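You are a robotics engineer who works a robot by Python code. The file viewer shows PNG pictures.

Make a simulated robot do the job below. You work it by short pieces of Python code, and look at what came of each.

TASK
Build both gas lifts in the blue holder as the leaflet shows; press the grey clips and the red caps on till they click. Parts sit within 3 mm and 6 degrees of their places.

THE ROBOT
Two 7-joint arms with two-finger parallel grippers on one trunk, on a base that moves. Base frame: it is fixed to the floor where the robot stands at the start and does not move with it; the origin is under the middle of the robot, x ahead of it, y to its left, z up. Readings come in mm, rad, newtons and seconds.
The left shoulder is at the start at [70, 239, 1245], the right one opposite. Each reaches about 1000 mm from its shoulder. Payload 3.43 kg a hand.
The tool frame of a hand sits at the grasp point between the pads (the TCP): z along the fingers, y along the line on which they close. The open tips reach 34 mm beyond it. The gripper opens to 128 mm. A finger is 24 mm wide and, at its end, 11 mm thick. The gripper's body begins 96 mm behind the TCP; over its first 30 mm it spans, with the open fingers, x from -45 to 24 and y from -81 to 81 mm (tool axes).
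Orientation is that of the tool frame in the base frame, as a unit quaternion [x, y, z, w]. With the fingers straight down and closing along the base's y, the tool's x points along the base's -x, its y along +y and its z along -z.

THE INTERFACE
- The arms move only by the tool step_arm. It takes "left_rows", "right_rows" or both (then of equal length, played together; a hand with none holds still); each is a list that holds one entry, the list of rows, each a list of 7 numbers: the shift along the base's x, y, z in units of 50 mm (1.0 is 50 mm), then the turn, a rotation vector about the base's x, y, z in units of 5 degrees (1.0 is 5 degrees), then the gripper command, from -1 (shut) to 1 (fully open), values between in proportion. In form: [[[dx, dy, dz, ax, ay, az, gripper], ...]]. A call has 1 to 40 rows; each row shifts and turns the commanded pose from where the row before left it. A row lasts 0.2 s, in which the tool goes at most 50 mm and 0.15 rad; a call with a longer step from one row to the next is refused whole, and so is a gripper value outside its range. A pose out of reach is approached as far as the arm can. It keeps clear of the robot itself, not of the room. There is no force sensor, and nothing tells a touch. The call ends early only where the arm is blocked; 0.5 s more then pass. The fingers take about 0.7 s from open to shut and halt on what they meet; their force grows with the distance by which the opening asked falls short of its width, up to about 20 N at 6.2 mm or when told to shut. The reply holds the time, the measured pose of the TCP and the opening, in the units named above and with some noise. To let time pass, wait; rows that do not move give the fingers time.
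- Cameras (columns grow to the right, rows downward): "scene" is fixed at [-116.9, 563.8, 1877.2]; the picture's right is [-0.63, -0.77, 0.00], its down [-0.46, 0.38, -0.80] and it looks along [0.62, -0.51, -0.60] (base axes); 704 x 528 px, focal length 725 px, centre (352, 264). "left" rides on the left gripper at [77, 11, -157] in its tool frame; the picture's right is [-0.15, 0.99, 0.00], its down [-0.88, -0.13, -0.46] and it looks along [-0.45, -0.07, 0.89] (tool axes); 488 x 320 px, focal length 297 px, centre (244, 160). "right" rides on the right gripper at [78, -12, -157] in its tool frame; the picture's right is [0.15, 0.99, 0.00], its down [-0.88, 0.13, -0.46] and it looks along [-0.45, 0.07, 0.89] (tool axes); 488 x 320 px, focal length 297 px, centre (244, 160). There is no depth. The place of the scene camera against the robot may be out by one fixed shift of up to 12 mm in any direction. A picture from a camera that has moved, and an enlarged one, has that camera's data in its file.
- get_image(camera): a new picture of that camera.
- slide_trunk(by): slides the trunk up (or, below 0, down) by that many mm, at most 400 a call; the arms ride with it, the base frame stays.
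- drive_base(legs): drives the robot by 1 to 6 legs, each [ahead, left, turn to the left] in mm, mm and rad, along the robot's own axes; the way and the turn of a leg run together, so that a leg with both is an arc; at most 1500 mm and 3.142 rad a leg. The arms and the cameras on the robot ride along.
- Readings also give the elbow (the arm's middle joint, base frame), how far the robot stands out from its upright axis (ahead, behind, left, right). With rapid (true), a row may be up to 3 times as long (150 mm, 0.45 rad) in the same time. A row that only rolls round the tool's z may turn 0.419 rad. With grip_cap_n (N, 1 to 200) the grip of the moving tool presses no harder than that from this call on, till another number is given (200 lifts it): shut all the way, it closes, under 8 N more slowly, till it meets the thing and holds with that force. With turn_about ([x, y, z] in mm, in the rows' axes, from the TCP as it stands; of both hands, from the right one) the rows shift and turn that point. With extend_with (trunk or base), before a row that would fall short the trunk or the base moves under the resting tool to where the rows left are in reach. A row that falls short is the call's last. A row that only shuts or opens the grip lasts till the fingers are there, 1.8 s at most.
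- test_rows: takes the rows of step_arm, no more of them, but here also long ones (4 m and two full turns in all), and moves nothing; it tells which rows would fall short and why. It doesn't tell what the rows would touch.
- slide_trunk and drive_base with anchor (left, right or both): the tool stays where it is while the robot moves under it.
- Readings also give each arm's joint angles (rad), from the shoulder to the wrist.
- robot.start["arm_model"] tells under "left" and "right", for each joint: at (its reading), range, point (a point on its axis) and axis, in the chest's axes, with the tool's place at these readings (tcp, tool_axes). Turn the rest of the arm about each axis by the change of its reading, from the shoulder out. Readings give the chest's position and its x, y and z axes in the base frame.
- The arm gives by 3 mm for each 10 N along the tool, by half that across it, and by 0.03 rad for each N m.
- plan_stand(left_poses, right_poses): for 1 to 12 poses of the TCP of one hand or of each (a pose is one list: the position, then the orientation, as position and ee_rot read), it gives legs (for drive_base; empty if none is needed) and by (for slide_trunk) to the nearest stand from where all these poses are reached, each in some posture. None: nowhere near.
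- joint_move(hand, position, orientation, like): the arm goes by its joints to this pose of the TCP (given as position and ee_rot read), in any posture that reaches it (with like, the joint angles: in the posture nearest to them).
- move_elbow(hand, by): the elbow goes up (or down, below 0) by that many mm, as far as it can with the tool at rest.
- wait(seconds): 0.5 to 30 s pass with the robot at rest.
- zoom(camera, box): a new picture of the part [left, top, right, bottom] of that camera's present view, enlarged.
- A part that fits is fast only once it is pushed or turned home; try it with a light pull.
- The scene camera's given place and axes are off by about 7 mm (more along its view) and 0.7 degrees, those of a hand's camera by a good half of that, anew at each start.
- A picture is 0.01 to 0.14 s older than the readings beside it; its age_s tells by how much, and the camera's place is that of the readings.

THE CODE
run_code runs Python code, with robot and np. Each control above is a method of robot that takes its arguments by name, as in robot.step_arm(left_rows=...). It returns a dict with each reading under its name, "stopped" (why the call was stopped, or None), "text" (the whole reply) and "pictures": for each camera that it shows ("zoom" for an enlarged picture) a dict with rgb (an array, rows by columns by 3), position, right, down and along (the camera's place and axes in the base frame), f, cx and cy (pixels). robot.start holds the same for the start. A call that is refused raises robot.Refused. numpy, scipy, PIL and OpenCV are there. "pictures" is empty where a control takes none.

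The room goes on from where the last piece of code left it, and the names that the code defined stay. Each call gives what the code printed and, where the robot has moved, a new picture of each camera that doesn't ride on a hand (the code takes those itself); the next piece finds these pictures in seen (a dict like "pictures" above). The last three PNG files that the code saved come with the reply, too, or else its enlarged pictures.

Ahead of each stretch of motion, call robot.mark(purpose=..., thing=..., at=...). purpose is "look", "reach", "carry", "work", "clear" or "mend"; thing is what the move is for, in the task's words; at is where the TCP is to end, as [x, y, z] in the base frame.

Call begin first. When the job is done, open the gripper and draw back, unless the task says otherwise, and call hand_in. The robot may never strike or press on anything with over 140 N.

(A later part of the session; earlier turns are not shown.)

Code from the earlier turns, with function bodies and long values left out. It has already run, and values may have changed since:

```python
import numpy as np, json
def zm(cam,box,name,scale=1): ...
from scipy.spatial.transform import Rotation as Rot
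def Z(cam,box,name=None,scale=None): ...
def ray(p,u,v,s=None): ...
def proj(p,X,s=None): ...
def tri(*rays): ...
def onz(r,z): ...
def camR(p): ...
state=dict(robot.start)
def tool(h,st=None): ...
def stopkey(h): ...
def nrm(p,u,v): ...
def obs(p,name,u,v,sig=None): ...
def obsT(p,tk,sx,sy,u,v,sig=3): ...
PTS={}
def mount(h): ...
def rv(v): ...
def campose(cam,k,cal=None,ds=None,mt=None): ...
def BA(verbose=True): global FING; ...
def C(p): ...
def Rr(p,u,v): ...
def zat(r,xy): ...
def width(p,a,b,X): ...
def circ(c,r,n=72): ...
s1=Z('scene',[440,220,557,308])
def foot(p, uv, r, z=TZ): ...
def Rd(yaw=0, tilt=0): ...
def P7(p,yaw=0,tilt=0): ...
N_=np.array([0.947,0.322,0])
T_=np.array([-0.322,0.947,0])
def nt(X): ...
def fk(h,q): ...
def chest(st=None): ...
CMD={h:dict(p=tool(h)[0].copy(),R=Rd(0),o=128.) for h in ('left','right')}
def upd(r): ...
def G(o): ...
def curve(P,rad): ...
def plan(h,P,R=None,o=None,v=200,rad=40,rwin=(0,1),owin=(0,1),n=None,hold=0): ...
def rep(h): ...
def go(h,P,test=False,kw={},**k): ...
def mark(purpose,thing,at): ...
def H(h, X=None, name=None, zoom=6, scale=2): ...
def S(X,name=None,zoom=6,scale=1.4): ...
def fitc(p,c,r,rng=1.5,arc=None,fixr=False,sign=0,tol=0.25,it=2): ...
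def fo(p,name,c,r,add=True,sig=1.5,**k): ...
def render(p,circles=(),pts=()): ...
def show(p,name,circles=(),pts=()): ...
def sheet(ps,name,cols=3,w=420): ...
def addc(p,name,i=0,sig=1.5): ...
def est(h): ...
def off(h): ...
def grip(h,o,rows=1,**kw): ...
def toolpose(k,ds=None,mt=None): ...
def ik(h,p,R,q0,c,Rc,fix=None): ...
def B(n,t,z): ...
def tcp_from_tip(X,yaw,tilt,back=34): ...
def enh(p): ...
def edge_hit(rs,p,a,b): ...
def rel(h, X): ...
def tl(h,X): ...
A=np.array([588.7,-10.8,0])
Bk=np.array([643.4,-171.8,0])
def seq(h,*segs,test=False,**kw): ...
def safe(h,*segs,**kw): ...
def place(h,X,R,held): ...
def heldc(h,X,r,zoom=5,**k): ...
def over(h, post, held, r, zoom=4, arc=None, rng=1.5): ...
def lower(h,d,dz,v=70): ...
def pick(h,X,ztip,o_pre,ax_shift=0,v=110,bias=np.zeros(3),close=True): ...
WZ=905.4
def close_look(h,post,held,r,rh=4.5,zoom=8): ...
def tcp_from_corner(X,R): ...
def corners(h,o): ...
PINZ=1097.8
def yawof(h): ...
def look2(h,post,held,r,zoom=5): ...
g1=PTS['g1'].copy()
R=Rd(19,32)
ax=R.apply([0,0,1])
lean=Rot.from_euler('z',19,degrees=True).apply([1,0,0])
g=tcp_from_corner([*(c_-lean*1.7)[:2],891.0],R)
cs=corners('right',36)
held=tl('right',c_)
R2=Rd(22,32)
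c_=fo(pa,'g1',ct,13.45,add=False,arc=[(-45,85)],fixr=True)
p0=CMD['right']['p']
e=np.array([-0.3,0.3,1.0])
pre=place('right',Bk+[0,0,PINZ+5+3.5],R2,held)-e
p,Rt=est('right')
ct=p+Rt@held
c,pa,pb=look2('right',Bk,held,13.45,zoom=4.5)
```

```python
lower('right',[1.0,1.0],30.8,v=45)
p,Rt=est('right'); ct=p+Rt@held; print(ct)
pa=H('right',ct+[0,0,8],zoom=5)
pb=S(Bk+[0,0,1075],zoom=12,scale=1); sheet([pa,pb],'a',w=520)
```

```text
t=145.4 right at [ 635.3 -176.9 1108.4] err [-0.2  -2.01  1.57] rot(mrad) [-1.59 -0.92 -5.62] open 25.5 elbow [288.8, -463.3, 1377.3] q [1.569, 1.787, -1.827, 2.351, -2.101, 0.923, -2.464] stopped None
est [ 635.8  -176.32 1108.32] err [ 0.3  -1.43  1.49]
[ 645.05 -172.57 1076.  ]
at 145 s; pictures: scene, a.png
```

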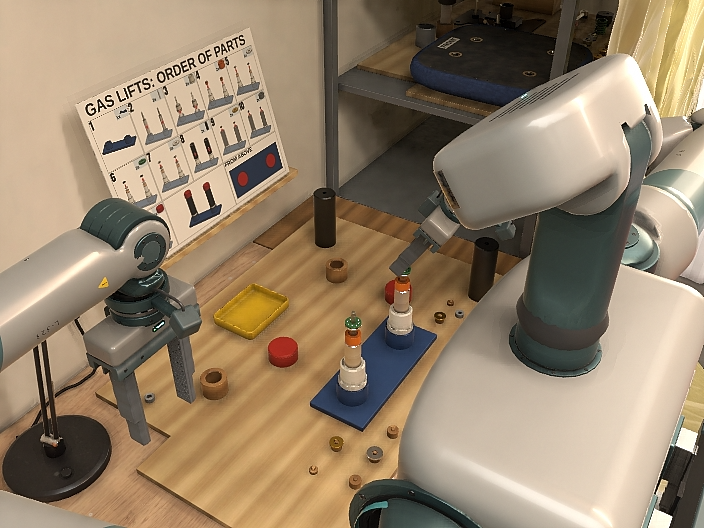

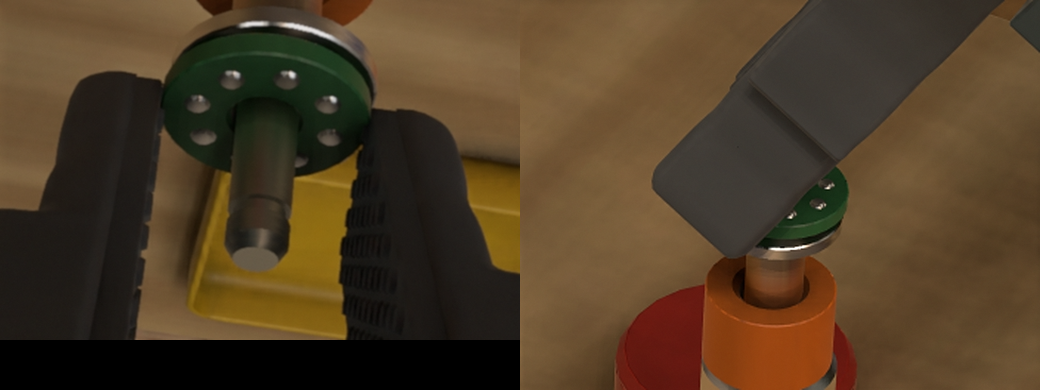

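```python
p0=CMD['right']['p']
mark('clear','second green bearing',p0-N_*60)
go('right',[p0],o=48,n=2)
w_=PTS['wB2'].copy()
mark('reach','third steel washer',[w_[0],w_[1],934])
safe('right',([p0-N_*70+[0,0,5],[w_[0],w_[1],1040],[w_[0],w_[1],962]],dict(R=Rd(10),o=46,rad=40,rwin=(0.15,0.85),v=170)))
pa=H('right',w_,zoom=5); c_=fo(pa,'wB2',[w_[0],w_[1],WZ],13.4,add=False,arc=[(-80,100)],fixr=True); print(est('right')[0])
pb=S(Bk+[0,0,1075],zoom=12,scale=1); fo(pb,'gB',Bk+[0,0,1075.3],13.45,add=False,arc=[(230,410)],fixr=True)
sheet([pa,pb],'a',w=480)
```

```text
t=146.1 right at [ 634.  -174.9 1107.4] err [-1.5  -0.01  0.57] rot(mrad) [ 1.28  1.6  -2.54] open 47.6 elbow [286.5, -463.4, 1376.7] q [1.567, 1.789, -1.827, 2.351, -2.1, 0.922, -2.464] stopped None
15 every row is in reach
t=149.6 right at [ 577.3 -289.8  964.1] err [-0.78 -0.34  2.1 ] rot(mrad) [-2.17  1.82  1.72] open 46.6 elbow [332.5, -452.4, 1375.3] q [1.321, 1.672, -1.883, 1.99, -1.799, 1.051, -2.609] stopped None
wB2 right [ 578.17 -289.58  905.4 ] 13.4 1.0
[ 577.13 -289.8   963.56]
gB scene [ 643.82 -172.21 1075.3 ] 13.45 0.88
at 150 s; pictures: scene, a.png
```

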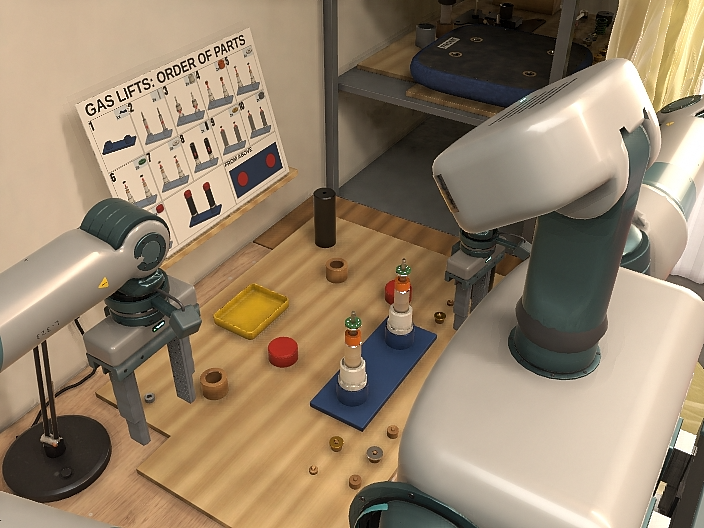

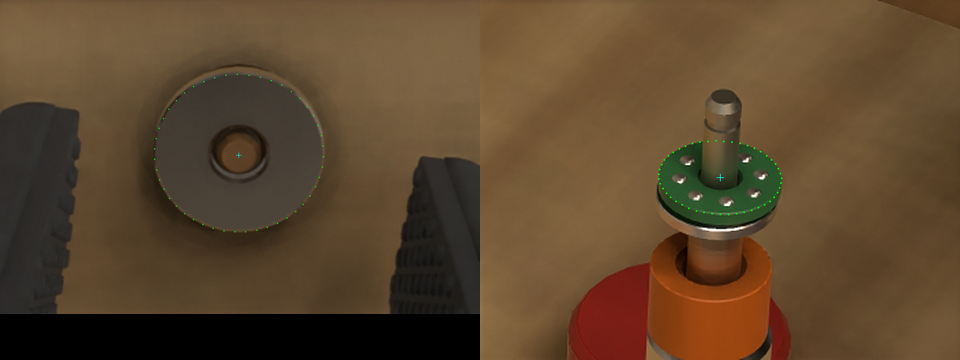

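```python
pick('right',c_,900.6,36)
held,ph=heldc('right',[c_[0],c_[1],WZ],13.4,arc=[(-70,90)],fixr=True)
p0=CMD['right']['p']; e=np.array([-0.4,0.4,1.0]); R=Rd(12)
pre=place('right',Bk+[0,0,PINZ+5+3],R,held)-e
mark('carry','third steel washer',pre-[0,0,25])
safe('right',([p0+[0,0,165],pre+[-25,-40,24],pre+[0,0,20],pre],dict(R=R,v=190,rad=45)))
print(est('right')[0]+est('right')[1]@held)
c,pa=close_look('right',Bk,held,13.4)
```

```text
before grip [-0.14  0.62 -0.9 ]
t=151.0 right at [ 577.7 -288.8  933.2] err [-1.42  0.44  0.16] rot(mrad) [-0.52  5.98  1.72] open 25.6 elbow [350.2, -445.2, 1369.7] q [1.274, 1.627, -1.92, 1.944, -1.82, 0.97, -2.594] stopped None
held right [ 578.58 -288.79  905.4 ] 13.4 0.98
in tool [-0.47 -0.06 28.06]
13 every row is in reach
t=154.3 right at [ 643.8 -171.9 1135.1] err [0.47 0.34 2.24] rot(mrad) [-3.98 -0.42 -5.13] open 25.6 elbow [408.3, -423.0, 1381.3] q [1.494, 1.489, -1.517, 2.079, -1.592, 1.555, -2.424] stopped None
[ 644.41 -171.99 1106.83]
far rim right [ 644.19 -172.   1106.83] 13.4 0.94
at 154 s; pictures: scene, a.png
```

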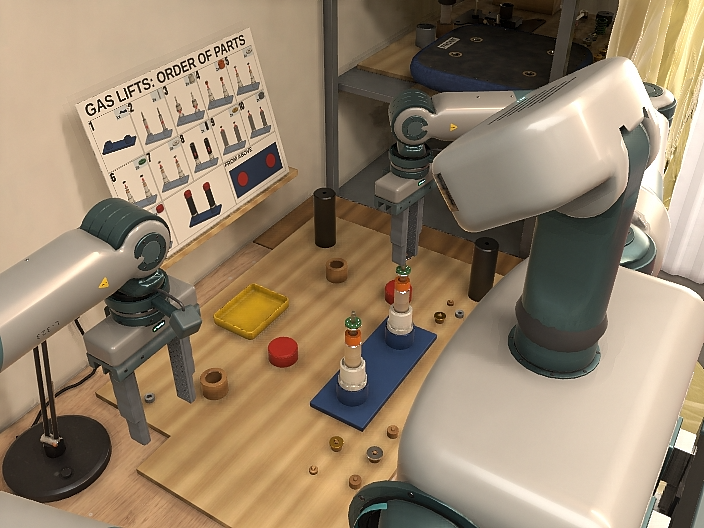

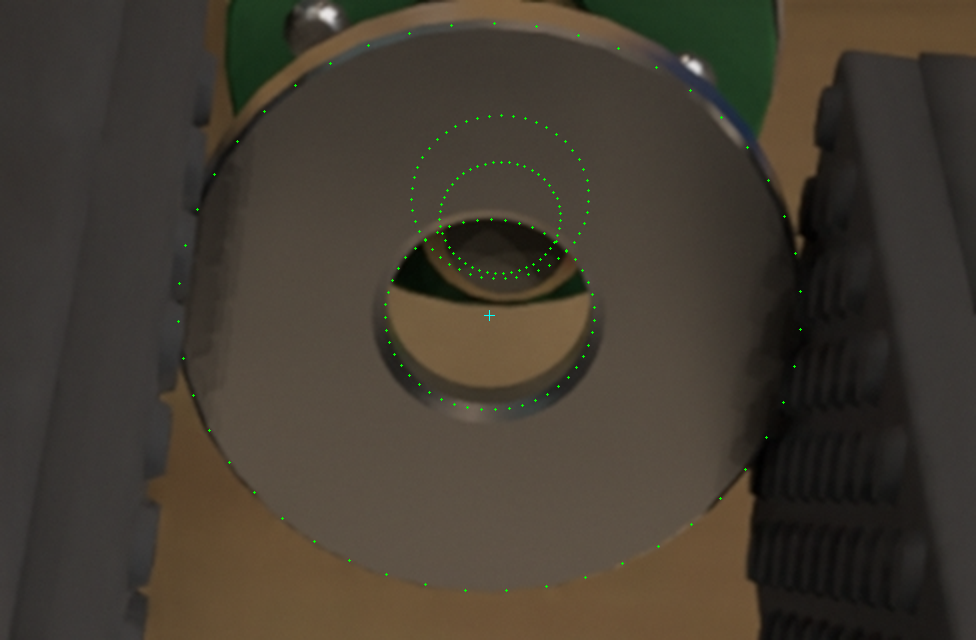

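```python
lower('right',[0.1,0.55],24.3,v=45)
p,Rt=est('right'); ct=p+Rt@held; print(ct)
pa=H('right',ct,zoom=6); c=fo(pa,'washer',ct,13.4,add=False,arc=[(-68,-20),(45,92)],fixr=True)
assert np.linalg.norm(c-ct)<0.6 and ct[2]<1085
p0=CMD['right']['p']
mark('clear','third steel washer',p0-N_*60)
go('right',[p0],o=48,n=2)
pb=S(Bk+[0,0,1075],zoom=12,scale=1)
sheet([pa,pb],'a',w=480)
```

```text
t=155.5 right at [ 642.9 -172.5 1110.1] err [-0.53 -0.81  1.54] rot(mrad) [-3.77 -2.41 -5.13] open 25.6 elbow [407.9, -422.7, 1379.1] q [1.445, 1.485, -1.545, 2.077, -1.634, 1.491, -2.421] stopped None
est [ 642.91 -172.06 1110.27] err [-0.52 -0.37  1.71]
[ 643.42 -172.12 1082.21]
washer right [ 643.13 -172.14 1082.21] 13.4 0.88
t=156.5 right at [ 643.8 -172.5 1108.9] err [ 0.37 -0.81  0.34] rot(mrad) [-2.2   1.78 -5.13] open 47.9 elbow [410.8, -417.6, 1380.1] q [1.443, 1.485, -1.545, 2.073, -1.634, 1.489, -2.423] stopped None
at 156 s; pictures: scene, a.png
```

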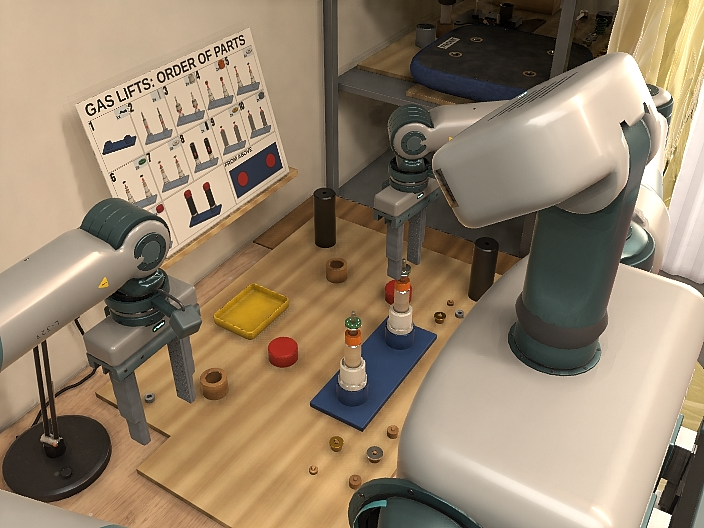

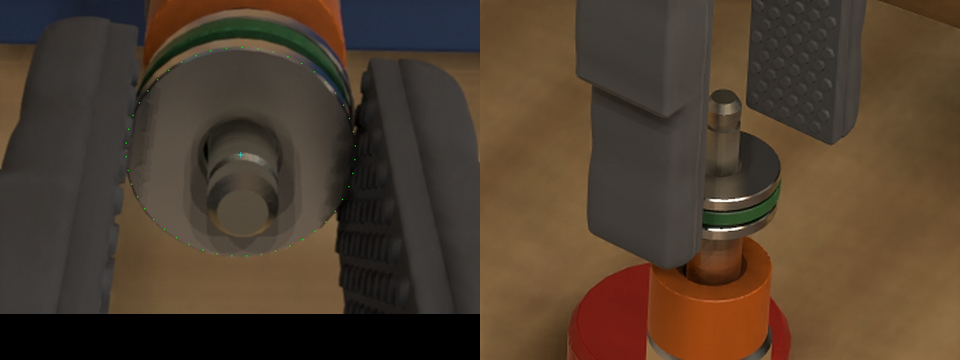

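```python
w_=PTS['wA2'].copy()
mark('reach','fourth steel washer',[w_[0],w_[1],934])
safe('right',([p0-N_*75+[0,0,2],B(458,-270,1000),[w_[0],w_[1],980],[w_[0],w_[1],958]],dict(R=Rd(19),o=46,rad=40,rwin=(0.2,0.7),v=190)))
pa=H('right',w_,zoom=5); c_=fo(pa,'wA2',[w_[0],w_[1],WZ],13.4,add=False,arc=[(-70,110)],fixr=True); print(est('right')[0],w_)
sheet([pa],'a',w=480)
```

```text
15 every row is in reach
t=159.9 right at [464.1  42.8 961. ] err [-1.96  0.52  3.  ] rot(mrad) [-2.3   1.64  1.97] open 46.3 elbow [549.7, -272.7, 1275.8] q [1.194, 0.96, -1.85, 2.473, -2.178, 1.4, -1.545] stopped None
wA2 right [465.41  42.71 905.4 ] 13.4 1.0
[464.34  42.69 960.68] [466.06  42.28 906.16]
at 160 s; pictures: scene, a.png
```

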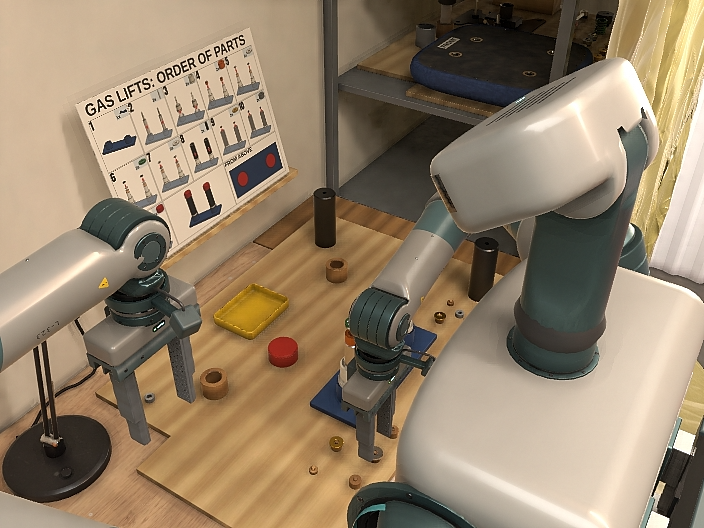

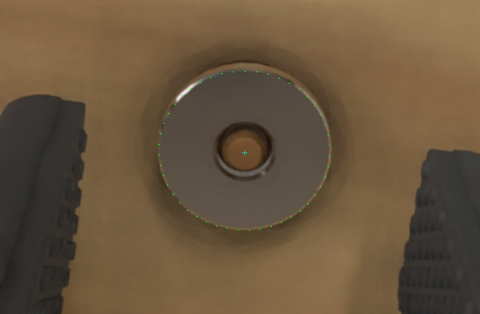

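```python
pick('right',c_,900.6,36,bias=np.array([-0.4,0,0.7]))
held,ph=heldc('right',[c_[0],c_[1],WZ],13.4,arc=[(-65,100)],fixr=True)
p0=CMD['right']['p']; e=np.array([-0.3,0.5,1.2]); R=Rd(19)
pre=place('right',A+[0,0,PINZ+5+3],R,held)-e
mark('carry','fourth steel washer',pre-[0,0,25])
safe('right',([p0+[0,0,50],B(490,-140,1060),pre+[0,0,24]-N_*42+T_*15,pre+[0,0,20],pre],dict(R=R,v=180,rad=35)))
print(est('right')[0]+est('right')[1]@held)
c,pa=close_look('right',A,held,13.4)
```

```text
before grip [ 0.51 -1.17  0.21]
t=161.4 right at [465.9  42.1 934.3] err [-0.83 -0.2   1.68] rot(mrad) [-0.66  3.95  1.97] open 25.7 elbow [546.8, -275.7, 1260.7] q [1.145, 0.955, -1.868, 2.423, -2.232, 1.363, -1.564] stopped None
held right [466.44  41.87 905.4 ] 13.4 1.0
in tool [-0.72 -0.07 28.94]
13 every row is in reach
t=164.6 right at [ 588.4  -12.5 1135.7] err [ 0.1  -1.03  2.16] rot(mrad) [-0.66  3.95  1.97] open 25.7 elbow [515.4, -340.1, 1388.6] q [1.609, 1.187, -1.658, 2.313, -1.597, 1.524, -2.018] stopped None
[ 588.64  -11.9  1106.81]
far rim right [ 588.46  -11.89 1106.81] 13.4 0.94
at 165 s; pictures: scene, a.png
```

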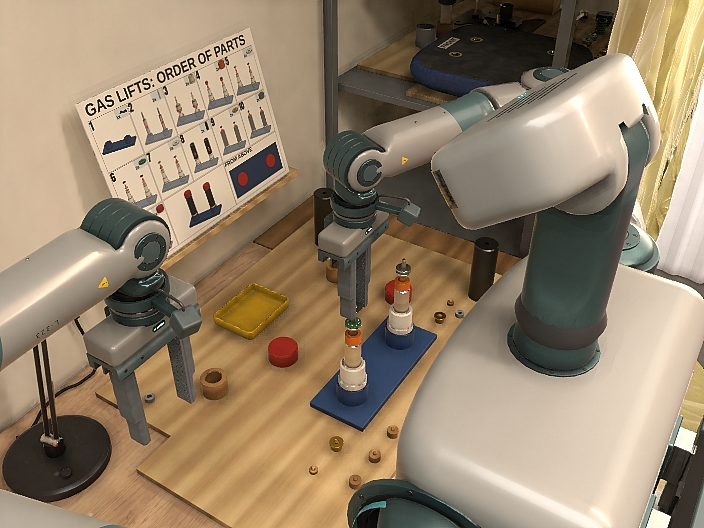

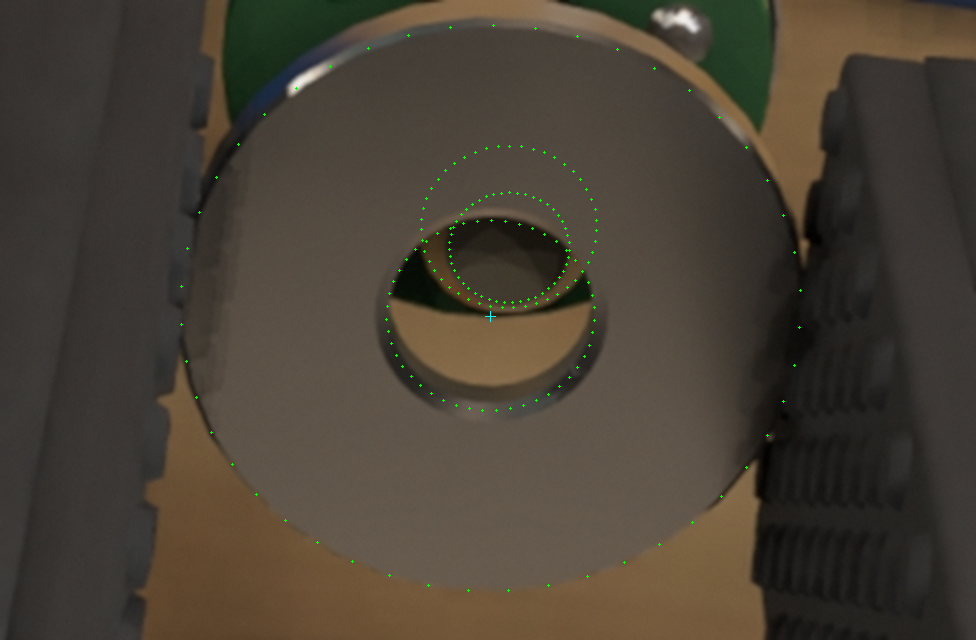

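```python
lower('right',[0.4,1.1],24.2,v=45)
p,Rt=est('right'); ct=p+Rt@held; print(ct)
pa=H('right',ct,zoom=6); c=fo(pa,'washer',ct,13.4,add=False,arc=[(-61,-15),(50,99)],fixr=True)
assert np.linalg.norm(c-ct)<0.6 and ct[2]<1085
p0=CMD['right']['p']
mark('clear','fourth steel washer',p0+[0,0,45])
go('right',[p0],o=48,n=2)
pb=S(A+[0,0,1075],zoom=12,scale=1)
sheet([pa,pb],'a',w=480)
print(onz(Rr(s1,451,226),1023.4),PTS['tube2'])
```

```text
t=165.8 right at [ 588.6  -11.3 1111.4] err [-0.1  -0.93  2.06] rot(mrad) [-0.66  3.95  1.97] open 25.7 elbow [513.7, -339.8, 1380.0] q [1.56, 1.182, -1.676, 2.307, -1.651, 1.489, -2.014] stopped None
est [ 588.8   -10.61 1111.19] err [ 0.1  -0.24  1.85]
[ 589.42  -10.49 1082.24]
washer right [ 589.39  -10.48 1082.24] 13.4 0.91
t=166.5 right at [ 588.6  -10.8 1111.1] err [-0.1  -0.43  1.76] rot(mrad) [1.31 4.28 1.97] open 48.0 elbow [514.6, -337.9, 1378.5] q [1.56, 1.18, -1.676, 2.306, -1.651, 1.489, -2.014] stopped None
[ 651.88 -409.04 1023.4 ] [1012.15 -272.77 1024.02]
at 167 s; pictures: scene, a.png
```

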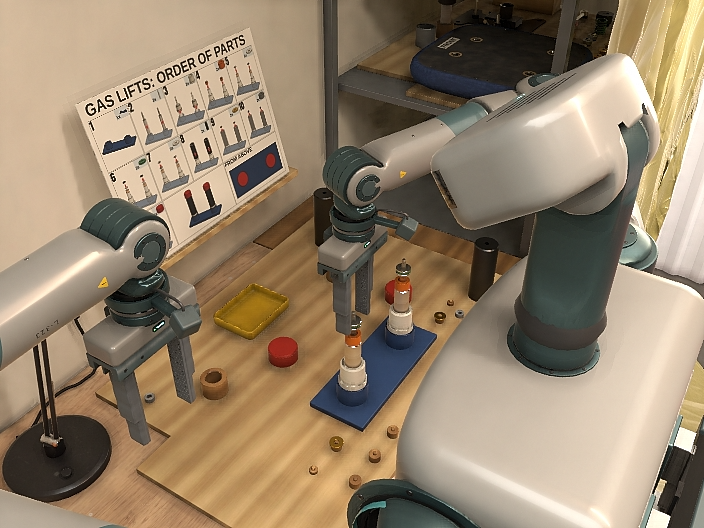

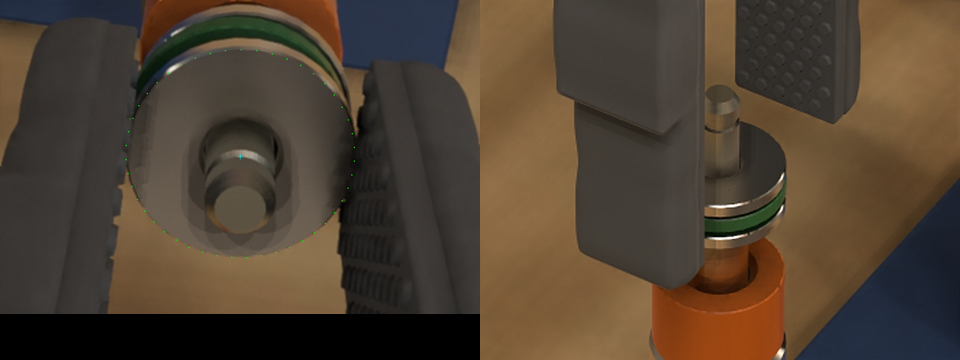

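```python
t1c=np.array([651.5,-408.7,1023.7]); R=Rd(-35,12); ax=R.apply([0,0,1])
g=np.array([t1c[0],t1c[1],1000])-ax*12
R2=Rd(-12,12); p0=CMD['right']['p']
segA=([p0+[0,0,48],B(505,-380,1155),g-ax*110,g-ax*65],dict(R=R,o=78,rad=45,rwin=(0.12,0.95),v=200))
gA=A+[0,0,1000+222]-R2.apply([0,0,12])
t=seq('right',(segA[0],dict(segA[1],n=14)),([g],dict(n=2)),([g+[0,0,60],B(490,-450,1180),B(490,-300,1235),gA,gA-[0,0,163]],dict(R=R2,n=22,rwin=(0.1,0.7))),test=True)
assert 'every row is in reach' in t
mark('reach','black tube',g)
safe('right',segA)
pa=H('right',t1c,zoom=3.5); c_=fo(pa,'tube1',t1c-[0,0,1.5],24.8,add=False,rng=2.5); c2=fo(pa,'hole',c_+[0,0,1.5],4.5,add=False); print(est('right')[0])
sheet([pa],'a',w=700)
```

```text
38 every row is in reach
20 every row is in reach
t=171.1 right at [ 638.5 -399.6 1077.5] err [ 0.11 -0.08  2.18] rot(mrad) [0.15 5.68 3.93] open 77.3 elbow [276.5, -464.5, 1378.1] q [1.55, 1.813, -1.754, 1.862, -1.808, 1.267, -2.101] stopped None
tube1 right [ 651.52 -407.46 1022.2 ] 24.96 1.0
hole right [ 651.96 -407.71 1023.7 ] 4.58 1.0
[ 638.53 -399.4  1077.44]
at 171 s; pictures: scene, a.png
```

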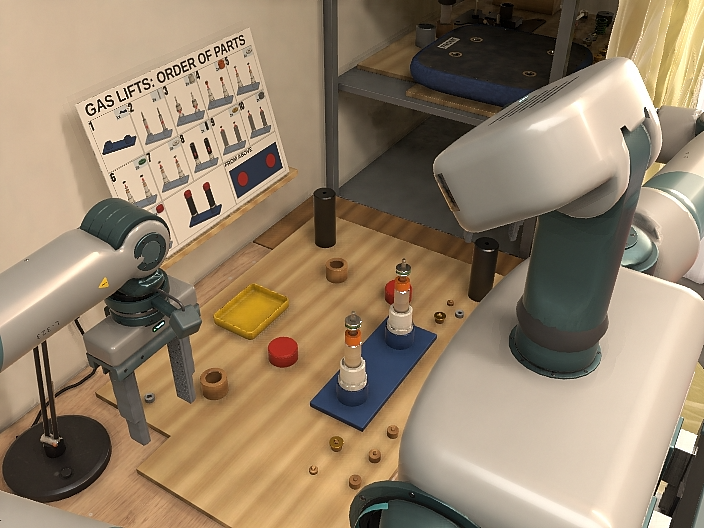

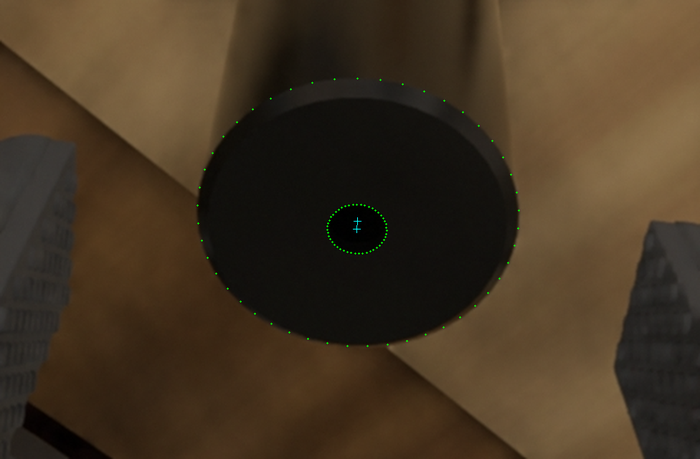

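```python
g=np.array([651.8,-407.6,1000])-ax*12
go('right',[rel('right',g)+[0,0,0.5]],o=64,v=120)
grip('right',0)
pa=H('right',c2,zoom=4); ch=fo(pa,'hole',c2,4.55,add=False); held=tl('right',ch); upT=est('right')[1].T@[0,0,1]; print('held',held,upT)
p0=CMD['right']['p']; e=np.array([-0.2,-0.2,1.5])
top=lambda z:place('right',A+[0,0,z],R2,held)-e
mark('carry','black tube',top(1084))
safe('right',([p0+[0,0,70],B(488,-470,1185),top(1250)-T_*75-N_*35,top(1250),top(1127)],dict(R=R2,v=180,rad=45,rwin=(0.1,0.6))))
def tubelook(post):
    p,Rt=est('right'); ct=p+Rt@held; up=Rt@upT; cb=ct-up*132.5; yw=yawof('right'); print('top',ct,'bottom',cb,'lean mrad',up[:2]*1000)
    pa=H('right',ct,zoom=4); c=fo(pa,'hole',ct,4.55,add=False)
    pa2=H('right',cb-[0,0,25]-Rot.from_euler('z',yw,degrees=True).apply([15,0,0]),zoom=4); b=fo(pa2,'mouth',cb,25,add=False,arc=[(yw+115,yw+245)],fixr=True); s=fo(pa2,'flange',post+[0,0,939],25,add=False,arc=[(yw+125,yw+235)],fixr=True)
    pb=S(post+[0,0,985],zoom=9,scale=1); b2=fo(pb,'mouth',cb,25,add=False,arc=[(60,215)],fixr=True); s2=fo(pb,'flange',post+[0,0,939],25,add=False,arc=[(60,215)],fixr=True)
    pc=S(ct,zoom=9,scale=1); pc['circ']=[(c-[0,0,2.2],25),(c,4.55)]
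    sheet([pa,pa2,pb,pc],'a',cols=2,w=520)
tubelook(A)
```

```text
t=172.9 right at [ 648.4 -406.8 1012.7] err [-1.21 -0.51  2.59] rot(mrad) [ 2.55 -1.34  0.72] open 64.1 elbow [304.1, -460.1, 1373.8] q [1.499, 1.749, -1.895, 1.772, -1.836, 1.066, -2.082] stopped None
t=174.6 right at [ 649.2 -407.9 1011.3] err [-0.41 -1.61  1.19] rot(mrad) [1.25 1.16 0.46] open 49.5 elbow [302.7, -459.4, 1376.1] q [1.497, 1.749, -1.894, 1.772, -1.838, 1.068, -2.08] stopped None
hole right [ 652.3  -409.19 1023.7 ] 4.55 1.0
held [ -5.56   0.05 -11.37] [-0.21  0.   -0.98]
25 every row is in reach
t=180.4 right at [ 585.7  -11.8 1115. ] err [-0.18 -1.79  1.78] rot(mrad) [ 4.02 -0.53 -1.68] open 49.5 elbow [517.2, -338.0, 1370.6] q [1.497, 1.173, -1.623, 2.456, -1.887, 1.567, -1.306] stopped None
top [ 588.59  -11.71 1127.45] bottom [588.55 -11.47 994.95] lean mrad [ 0.33 -1.77]
hole right [ 588.54  -11.66 1127.45] 4.56 1.0
mouth right [588.27 -11.43 994.95] 25.0 1.0
flange right [589.14 -11.07 939.  ] 25.0 1.0
mouth scene [588.38 -10.93 994.95] 25.0 0.77
flange scene [589.36 -10.91 939.  ] 25.0 1.0
at 180 s; pictures: scene, a.png
```

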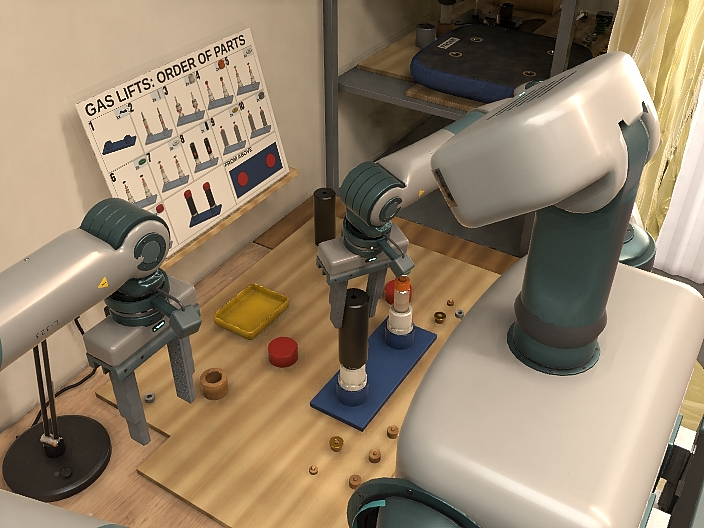

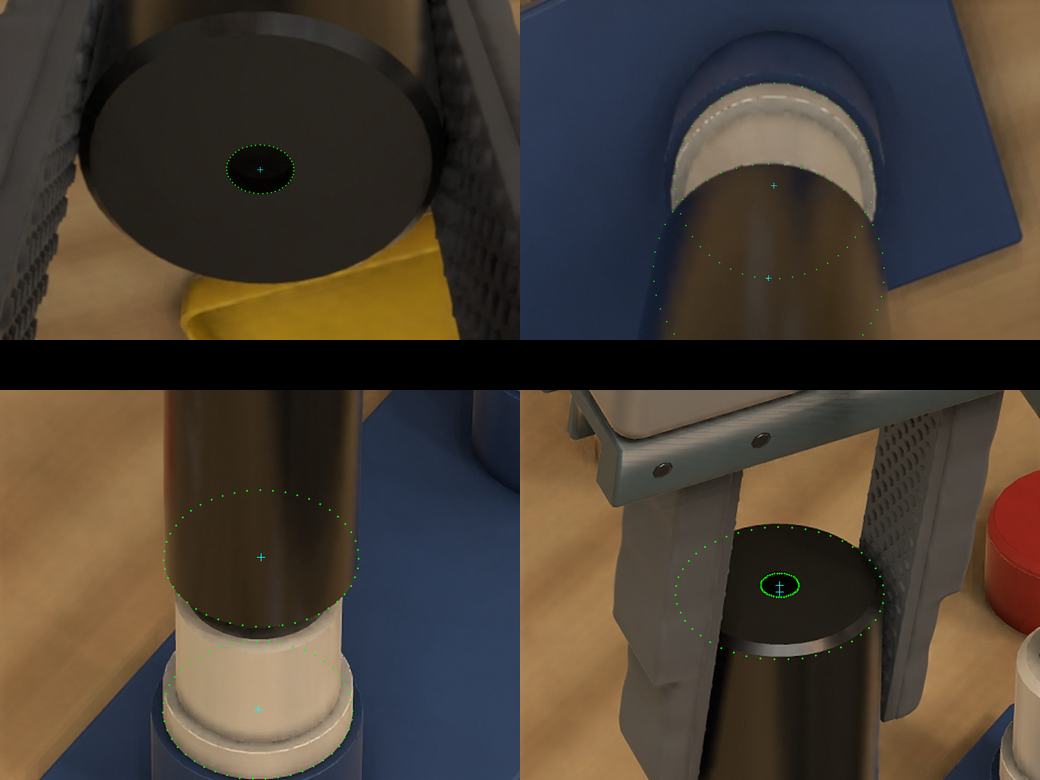

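```python
lower('right',[0.6,0.5],46,v=45)
p,Rt=est('right'); ct=p+Rt@held; print(ct)
pa=H('right',ct+[0,0,5],zoom=4); c=fo(pa,'rim',ct-[0,0,2.2],25,add=False,fixr=True)
pb=S(A+[0,0,955],zoom=10,scale=1); pc=S(A+[0,0,1085],zoom=10,scale=1)
sheet([pa,pb,pc],'a',w=480)
```

```text
t=182.6 right at [ 587.3   -8.7 1070.3] err [0.82 0.81 3.08] rot(mrad) [ 3.81 -2.5  -1.66] open 49.5 elbow [520.3, -336.7, 1347.8] q [1.396, 1.159, -1.665, 2.428, -2.016, 1.511, -1.295] stopped None
est [ 587.39   -9.11 1070.82] err [0.91 0.39 3.6 ]
[ 590.39   -9.75 1083.11]
rim right [ 590.58   -9.74 1080.91] 25.01 0.69
at 183 s; pictures: scene, a.png
```

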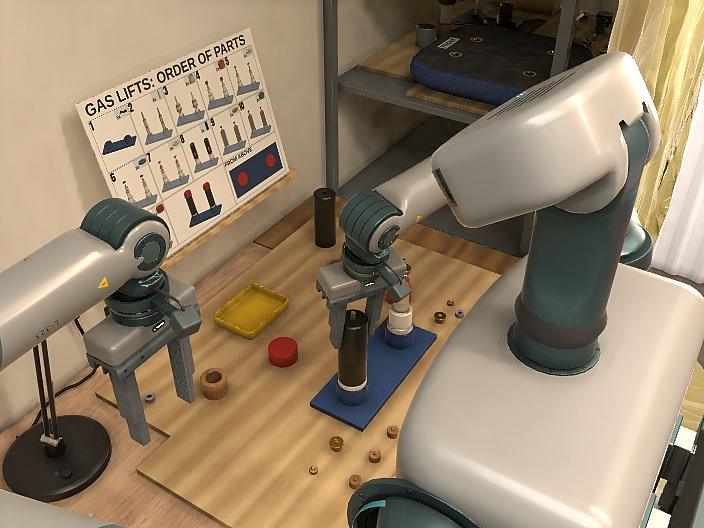

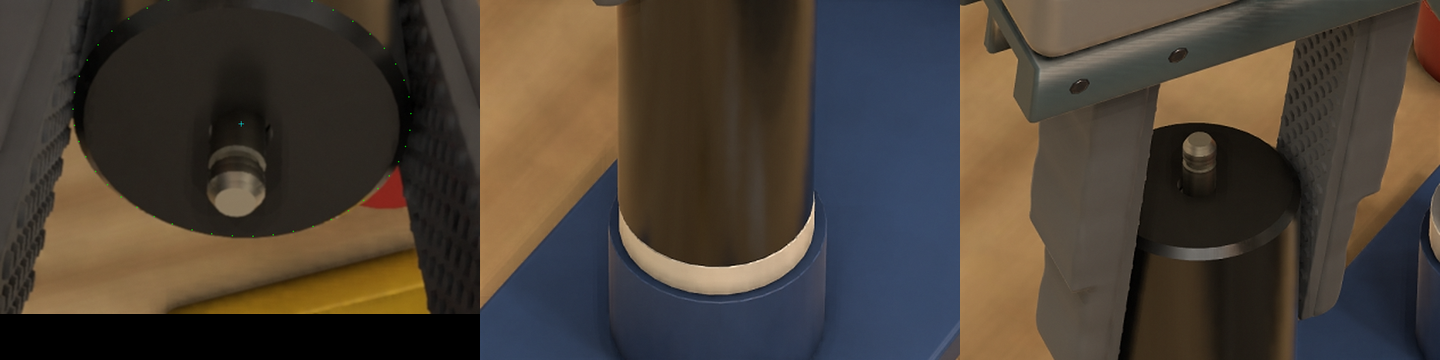

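```python
p0=CMD['right']['p']; ln=Rot.from_euler('z',-12,degrees=True).apply([1,0,0])
mark('clear','black tube',p0+ln*80+[0,0,30])
go('right',[p0+[0,0,2]],o=78,n=2); p0=CMD['right']['p']
t2c=PTS['tube2'].copy(); t2c[2]=1023.7; R=Rd(-5,30); ax=R.apply([0,0,1])
g=np.array([t2c[0],t2c[1],995])-ax*4; R2=Rd(19,30)
segA=([p0+ln*110+[0,0,35],g-ax*135,g-ax*85],dict(R=R,o=78,rad=50,rwin=(0.15,0.9),v=200))
gB=Bk+[0,0,995+225]-R2.apply([0,0,4])
t=seq('right',(segA[0],dict(segA[1],n=14)),([g],dict(n=2)),([g+[0,0,15],g-ax*120,gB+N_*90-T_*50,gB,gB-[0,0,167]],dict(R=R2,n=22,rwin=(0.2,0.7))),test=True)
assert 'every row is in reach' in t
mark('reach','second black tube',g)
safe('right',segA)
pa=H('right',t2c,zoom=3.5); c_=fo(pa,'tube2',t2c-[0,0,2.2],25,add=False,rng=2.5,fixr=True); c2=fo(pa,'hole',c_+[0,0,2.2],4.55,add=False); print(est('right')[0])
pb=S(t2c+[30,30,70],zoom=4,scale=1)
sheet([pa,pb],'a',w=560)
```

```text
t=183.9 right at [ 586.5   -9.3 1071. ] err [0.02 0.21 1.78] rot(mrad) [ 4.02 -0.53 -1.68] open 78.2 elbow [517.9, -336.6, 1346.9] q [1.398, 1.159, -1.663, 2.428, -2.012, 1.513, -1.295] stopped None
38 every row is in reach
18 every row is in reach
t=188.9 right at [ 966.7 -269.8 1074.2] err [-1.12 -0.91  2.12] rot(mrad) [ 3.5   0.95 -2.95] open 78.2 elbow [523.4, -327.4, 1352.7] q [1.403, 1.147, -1.614, 1.133, -1.805, 0.892, -2.621] stopped None
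tube2 right [1013.48 -271.45 1021.5 ] 25.02 0.64
hole right [1013.74 -271.54 1023.7 ] 4.51 0.99
[ 967.74 -269.18 1074.23]
at 189 s; pictures: scene, a.png
```

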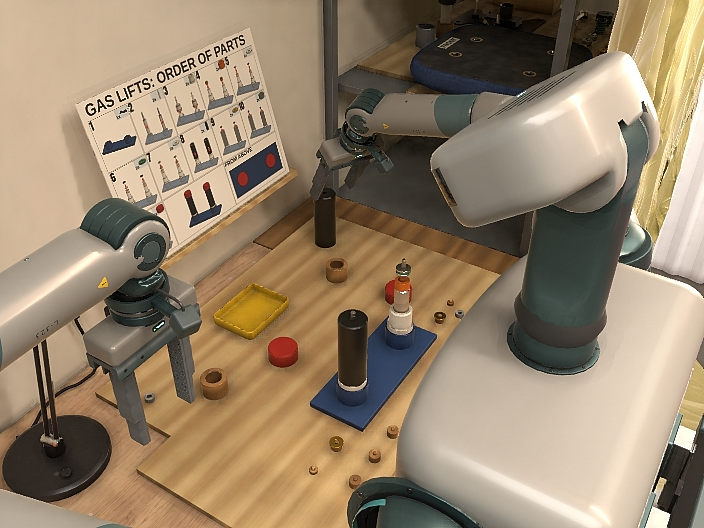

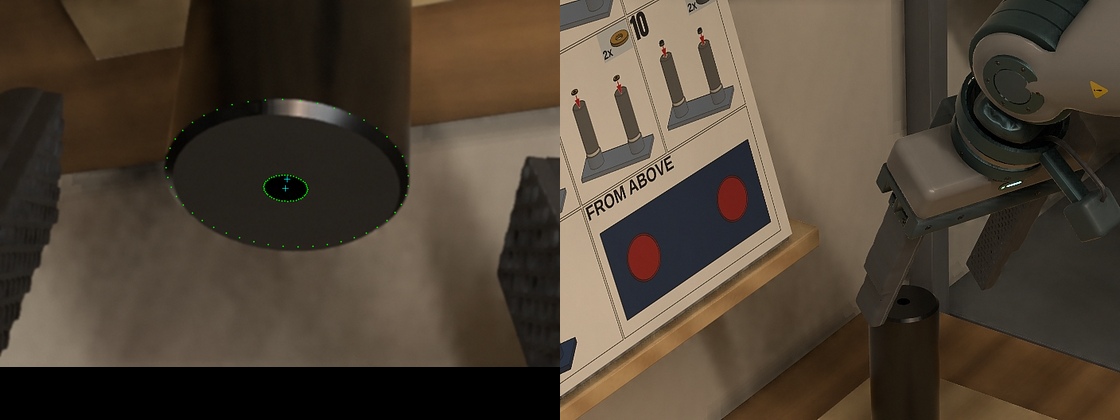

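```python
g=np.array([1013.3,-271.7,995])-ax*4
go('right',[rel('right',g)+[0,0,0.5]],o=66,v=130)
grip('right',0)
pa=H('right',c2,zoom=4); ch=fo(pa,'hole',c2,4.55,add=False,rng=2.5); held=tl('right',ch); upT=est('right')[1].T@[0,0,1]; print('held',held,upT)
p0=CMD['right']['p']; e=np.array([-0.2,-0.8,1.5])
top=lambda z:place('right',Bk+[0,0,z],R2,held)-e
mark('carry','second black tube',top(1083))
safe('right',([p0+[0,0,14],p0+[0,0,14]-ax*130,top(1250)+N_*90-T_*50,top(1250),top(1127)],dict(R=R2,v=180,rad=45,rwin=(0.15,0.6))))
tubelook(Bk)
```

```text
t=190.7 right at [1011.2 -272.4  998.3] err [-0.18 -1.16  1.49] rot(mrad) [4.59 5.29 1.47] open 66.2 elbow [566.2, -260.9, 1305.5] q [1.264, 0.942, -1.564, 0.724, -1.644, 0.766, -2.876] stopped None
t=191.6 right at [1010.1 -271.2  997.9] err [-1.28  0.04  1.09] rot(mrad) [-1.39  1.17 -0.12] open 49.9 elbow [565.5, -266.9, 1305.0] q [1.265, 0.944, -1.567, 0.733, -1.653, 0.763, -2.866] stopped None
hole right [1011.59 -271.49 1023.7 ] 4.55 1.0
held [-13.88   0.14 -22.12] [-0.5  -0.   -0.87]
24 every row is in reach
t=196.9 right at [ 641.3 -172.9 1100.1] err [-1.44 -1.45  0.69] rot(mrad) [ 2.42  5.02 -1.97] open 49.9 elbow [308.8, -457.8, 1381.4] q [1.461, 1.737, -1.735, 2.334, -2.11, 0.953, -2.374] stopped None
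top [ 642.94 -172.33 1126.65] bottom [ 642.46 -171.52  994.15] lean mrad [ 3.6  -6.11]
hole right [ 642.14 -172.64 1126.65] 4.6 1.0
mouth right [ 641.21 -172.46  994.15] 25.0 1.0
flange right [ 643.1  -171.84  939.  ] 25.0 0.22
mouth scene [ 642.17 -172.07  994.15] 25.0 0.85
flange scene [ 644.22 -171.85  939.  ] 25.0 1.0
at 197 s; pictures: scene, a.png
```

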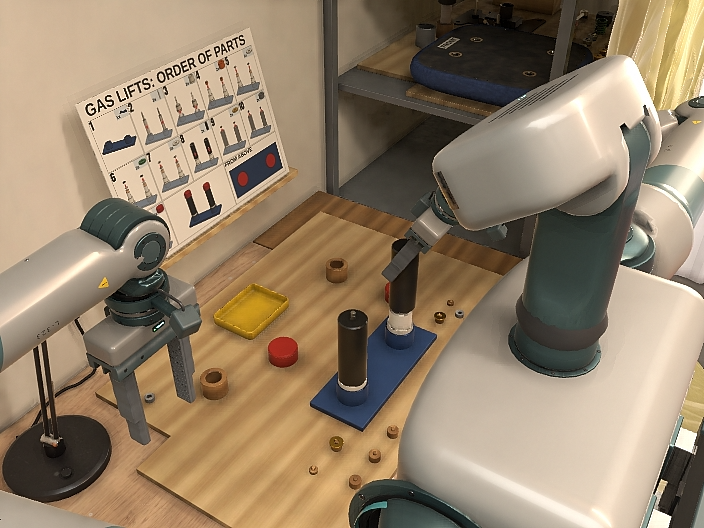

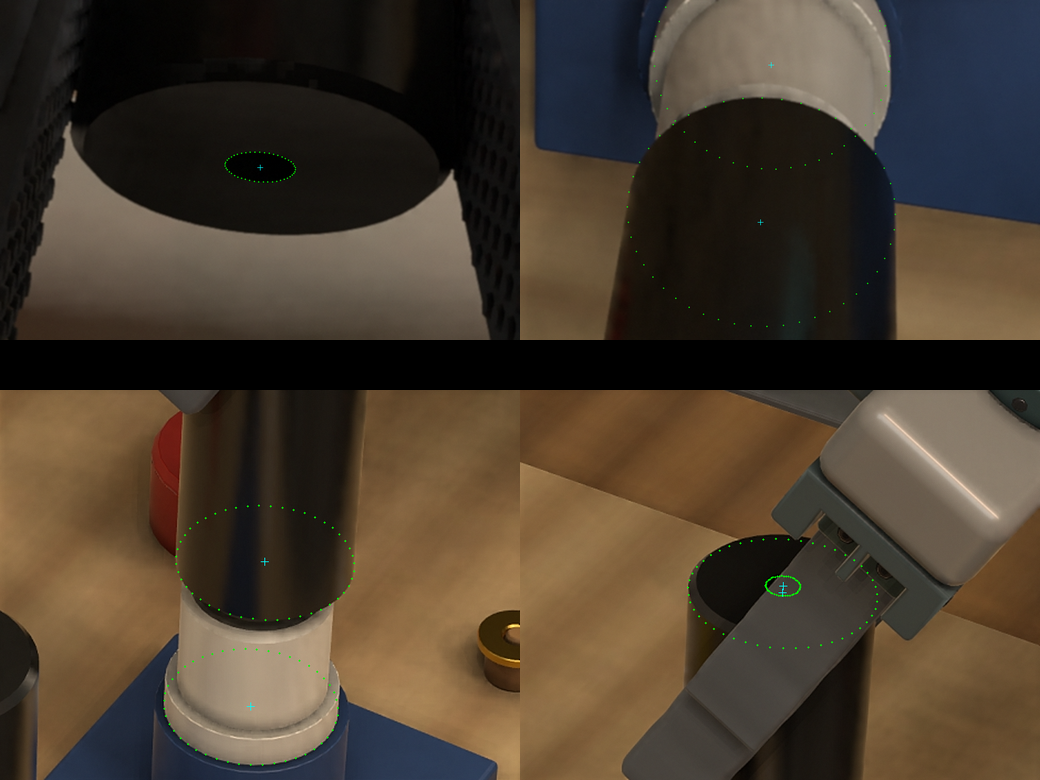

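```python
lower('right',[1.6,0.5],45.5,v=45)
p,Rt=est('right'); ct=p+Rt@held; print(ct)
pa=H('right',ct+[0,0,5],zoom=4)
pb=S(Bk+[0,0,955],zoom=10,scale=1); pc=S(Bk+[0,0,1085],zoom=10,scale=1)
sheet([pa,pb,pc],'a',w=480)
```

```text
t=198.8 right at [ 642.9 -171.9 1056.4] err [-1.44 -0.95  2.49] rot(mrad) [-0.54 -3.84 -1.11] open 49.9 elbow [326.4, -454.0, 1379.1] q [1.388, 1.696, -1.817, 2.3, -2.269, 0.853, -2.276] stopped None
est [ 643.24 -172.   1056.14] err [-1.09 -1.05  2.24]
[ 644.05 -171.53 1082.24]
at 199 s; pictures: scene, a.png
```

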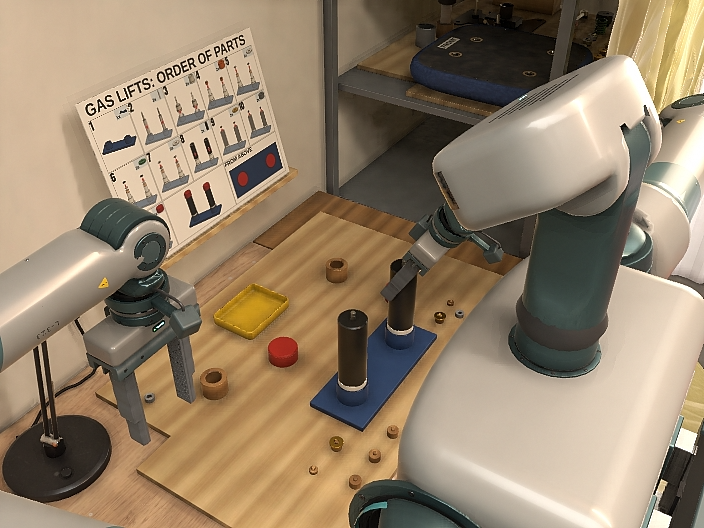

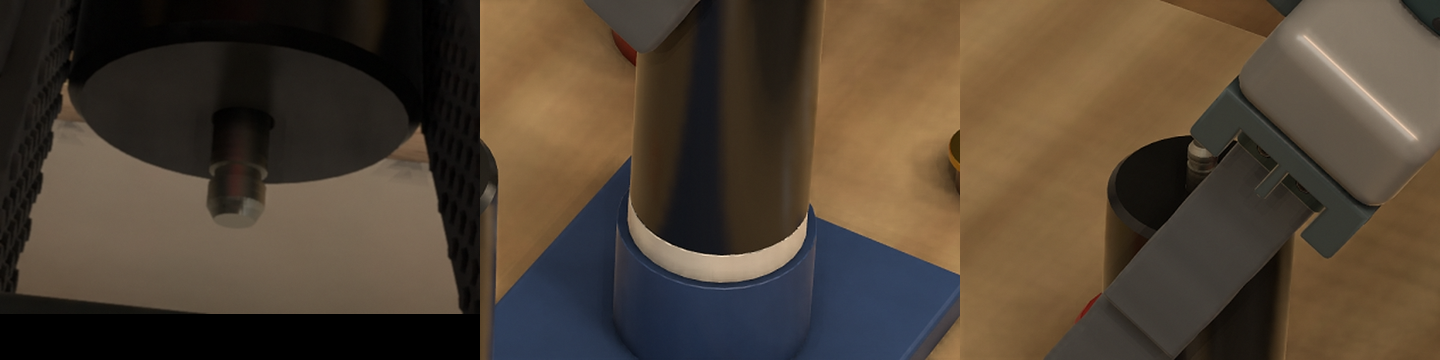

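```python
p0=CMD['right']['p']
mark('clear','second black tube',p0-N_*70)
go('right',[p0+[0,0,1.5]],o=76,n=2); p0=CMD['right']['p']
w_=PTS['brB'].copy()
mark('reach','brass washer',[w_[0],w_[1],934])
safe('right',([p0-N_*85+[0,0,12],B(475,-475,1070),[w_[0],w_[1],1050],[w_[0],w_[1],962]],dict(R=Rd(0),o=42,rad=35,rwin=(0.12,0.7),owin=(0.25,0.6),v=170)))
pa=H('right',w_,zoom=5); c_=fo(pa,'brB',[w_[0],w_[1],WZ],11.9,add=False,arc=[(-90,90)],fixr=True); print(est('right')[0],w_)
pb=S(Bk+[15,-40,1060],zoom=5,scale=1); cb_=fo(pb,'tubeB',Bk+[0,0,1081],25,add=False,arc=[(60,215)],fixr=True)
sheet([pa,pb],'a',w=560)
```

```text
t=199.7 right at [ 644.5 -172.6 1057.7] err [ 0.16 -1.65  2.29] rot(mrad) [-0.43 -1.33 -3.24] open 76.0 elbow [326.4, -454.0, 1379.1] q [1.388, 1.695, -1.813, 2.299, -2.262, 0.853, -2.279] stopped None
19 every row is in reach
t=204.0 right at [ 644.6 -284.   963.1] err [-0.06 -1.19  1.1 ] rot(mrad) [ 4.  4. -2.] open 41.5 elbow [383.3, -433.0, 1363.2] q [1.243, 1.545, -1.752, 1.812, -1.712, 1.077, -2.508] stopped None
brB right [ 645.69 -282.51  905.4 ] 11.9 1.0
[ 644.35 -283.56  963.69] [ 644.66 -282.81  906.23]
tubeB scene [ 643.31 -172.18 1081.  ] 25.0 0.87
at 204 s; pictures: scene, a.png
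```

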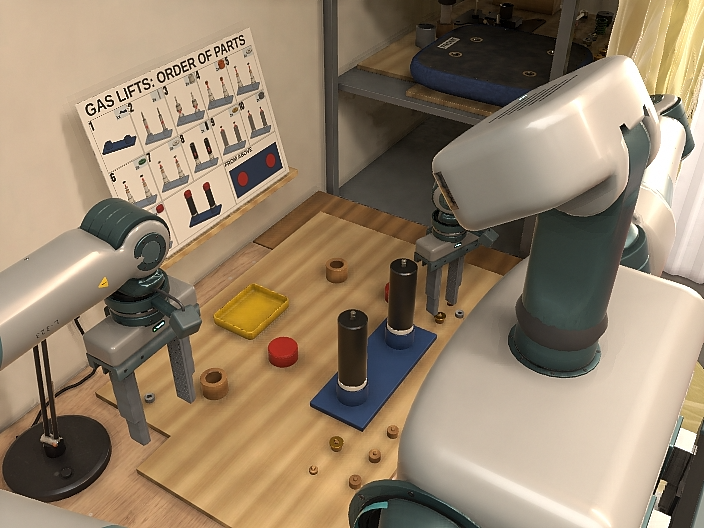

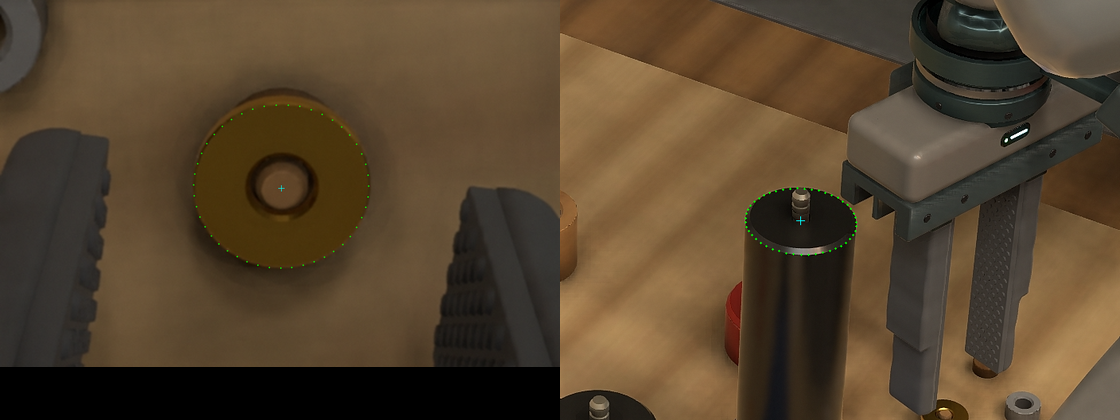

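```python
pick('right',c_-[0.3,0,0],901.0,33,bias=np.array([0,0,0.3]))
held,ph=heldc('right',[c_[0],c_[1],WZ],11.9,arc=[(-70,75)],fixr=True)
p0=CMD['right']['p']; e=np.array([-0.2,-0.6,1.5]); R=Rd(0)
pre=place('right',Bk+[0,0,PINZ+5+3],R,held)-e
mark('carry','brass washer',pre-[0,0,19])
safe('right',([p0+[0,0,190],pre+[0,-50,24],pre+[0,0,20],pre],dict(R=R,v=190,rad=40)))
print(est('right')[0]+est('right')[1]@held)
c,pa=close_look('right',Bk,held,11.9)
```

```text
before grip [-0.51  0.33  0.01]
t=206.5 right at [ 645.8 -283.8  935.6] err [ 0.1  -2.04  1.99] rot(mrad) [-2. -4.  0.] open 21.4 elbow [397.9, -425.1, 1361.0] q [1.196, 1.508, -1.773, 1.773, -1.735, 1.009, -2.492] stopped None
held right [ 646.47 -283.29  905.4 ] 11.9 0.96
in tool [-0.41  0.12 29.98]
13 every row is in reach
t=209.7 right at [ 643.4 -172.8 1134.3] err [ 0.21 -1.48  0.02] rot(mrad) [2. 2. 2.] open 21.4 elbow [407.1, -420.1, 1383.3] q [1.431, 1.491, -1.463, 2.077, -1.597, 1.546, -2.222] stopped None
[ 643.12 -171.88 1105.05]
far rim right [ 643.12 -171.76 1105.05] 11.9 0.65
at 210 s; pictures: scene, a.png
```

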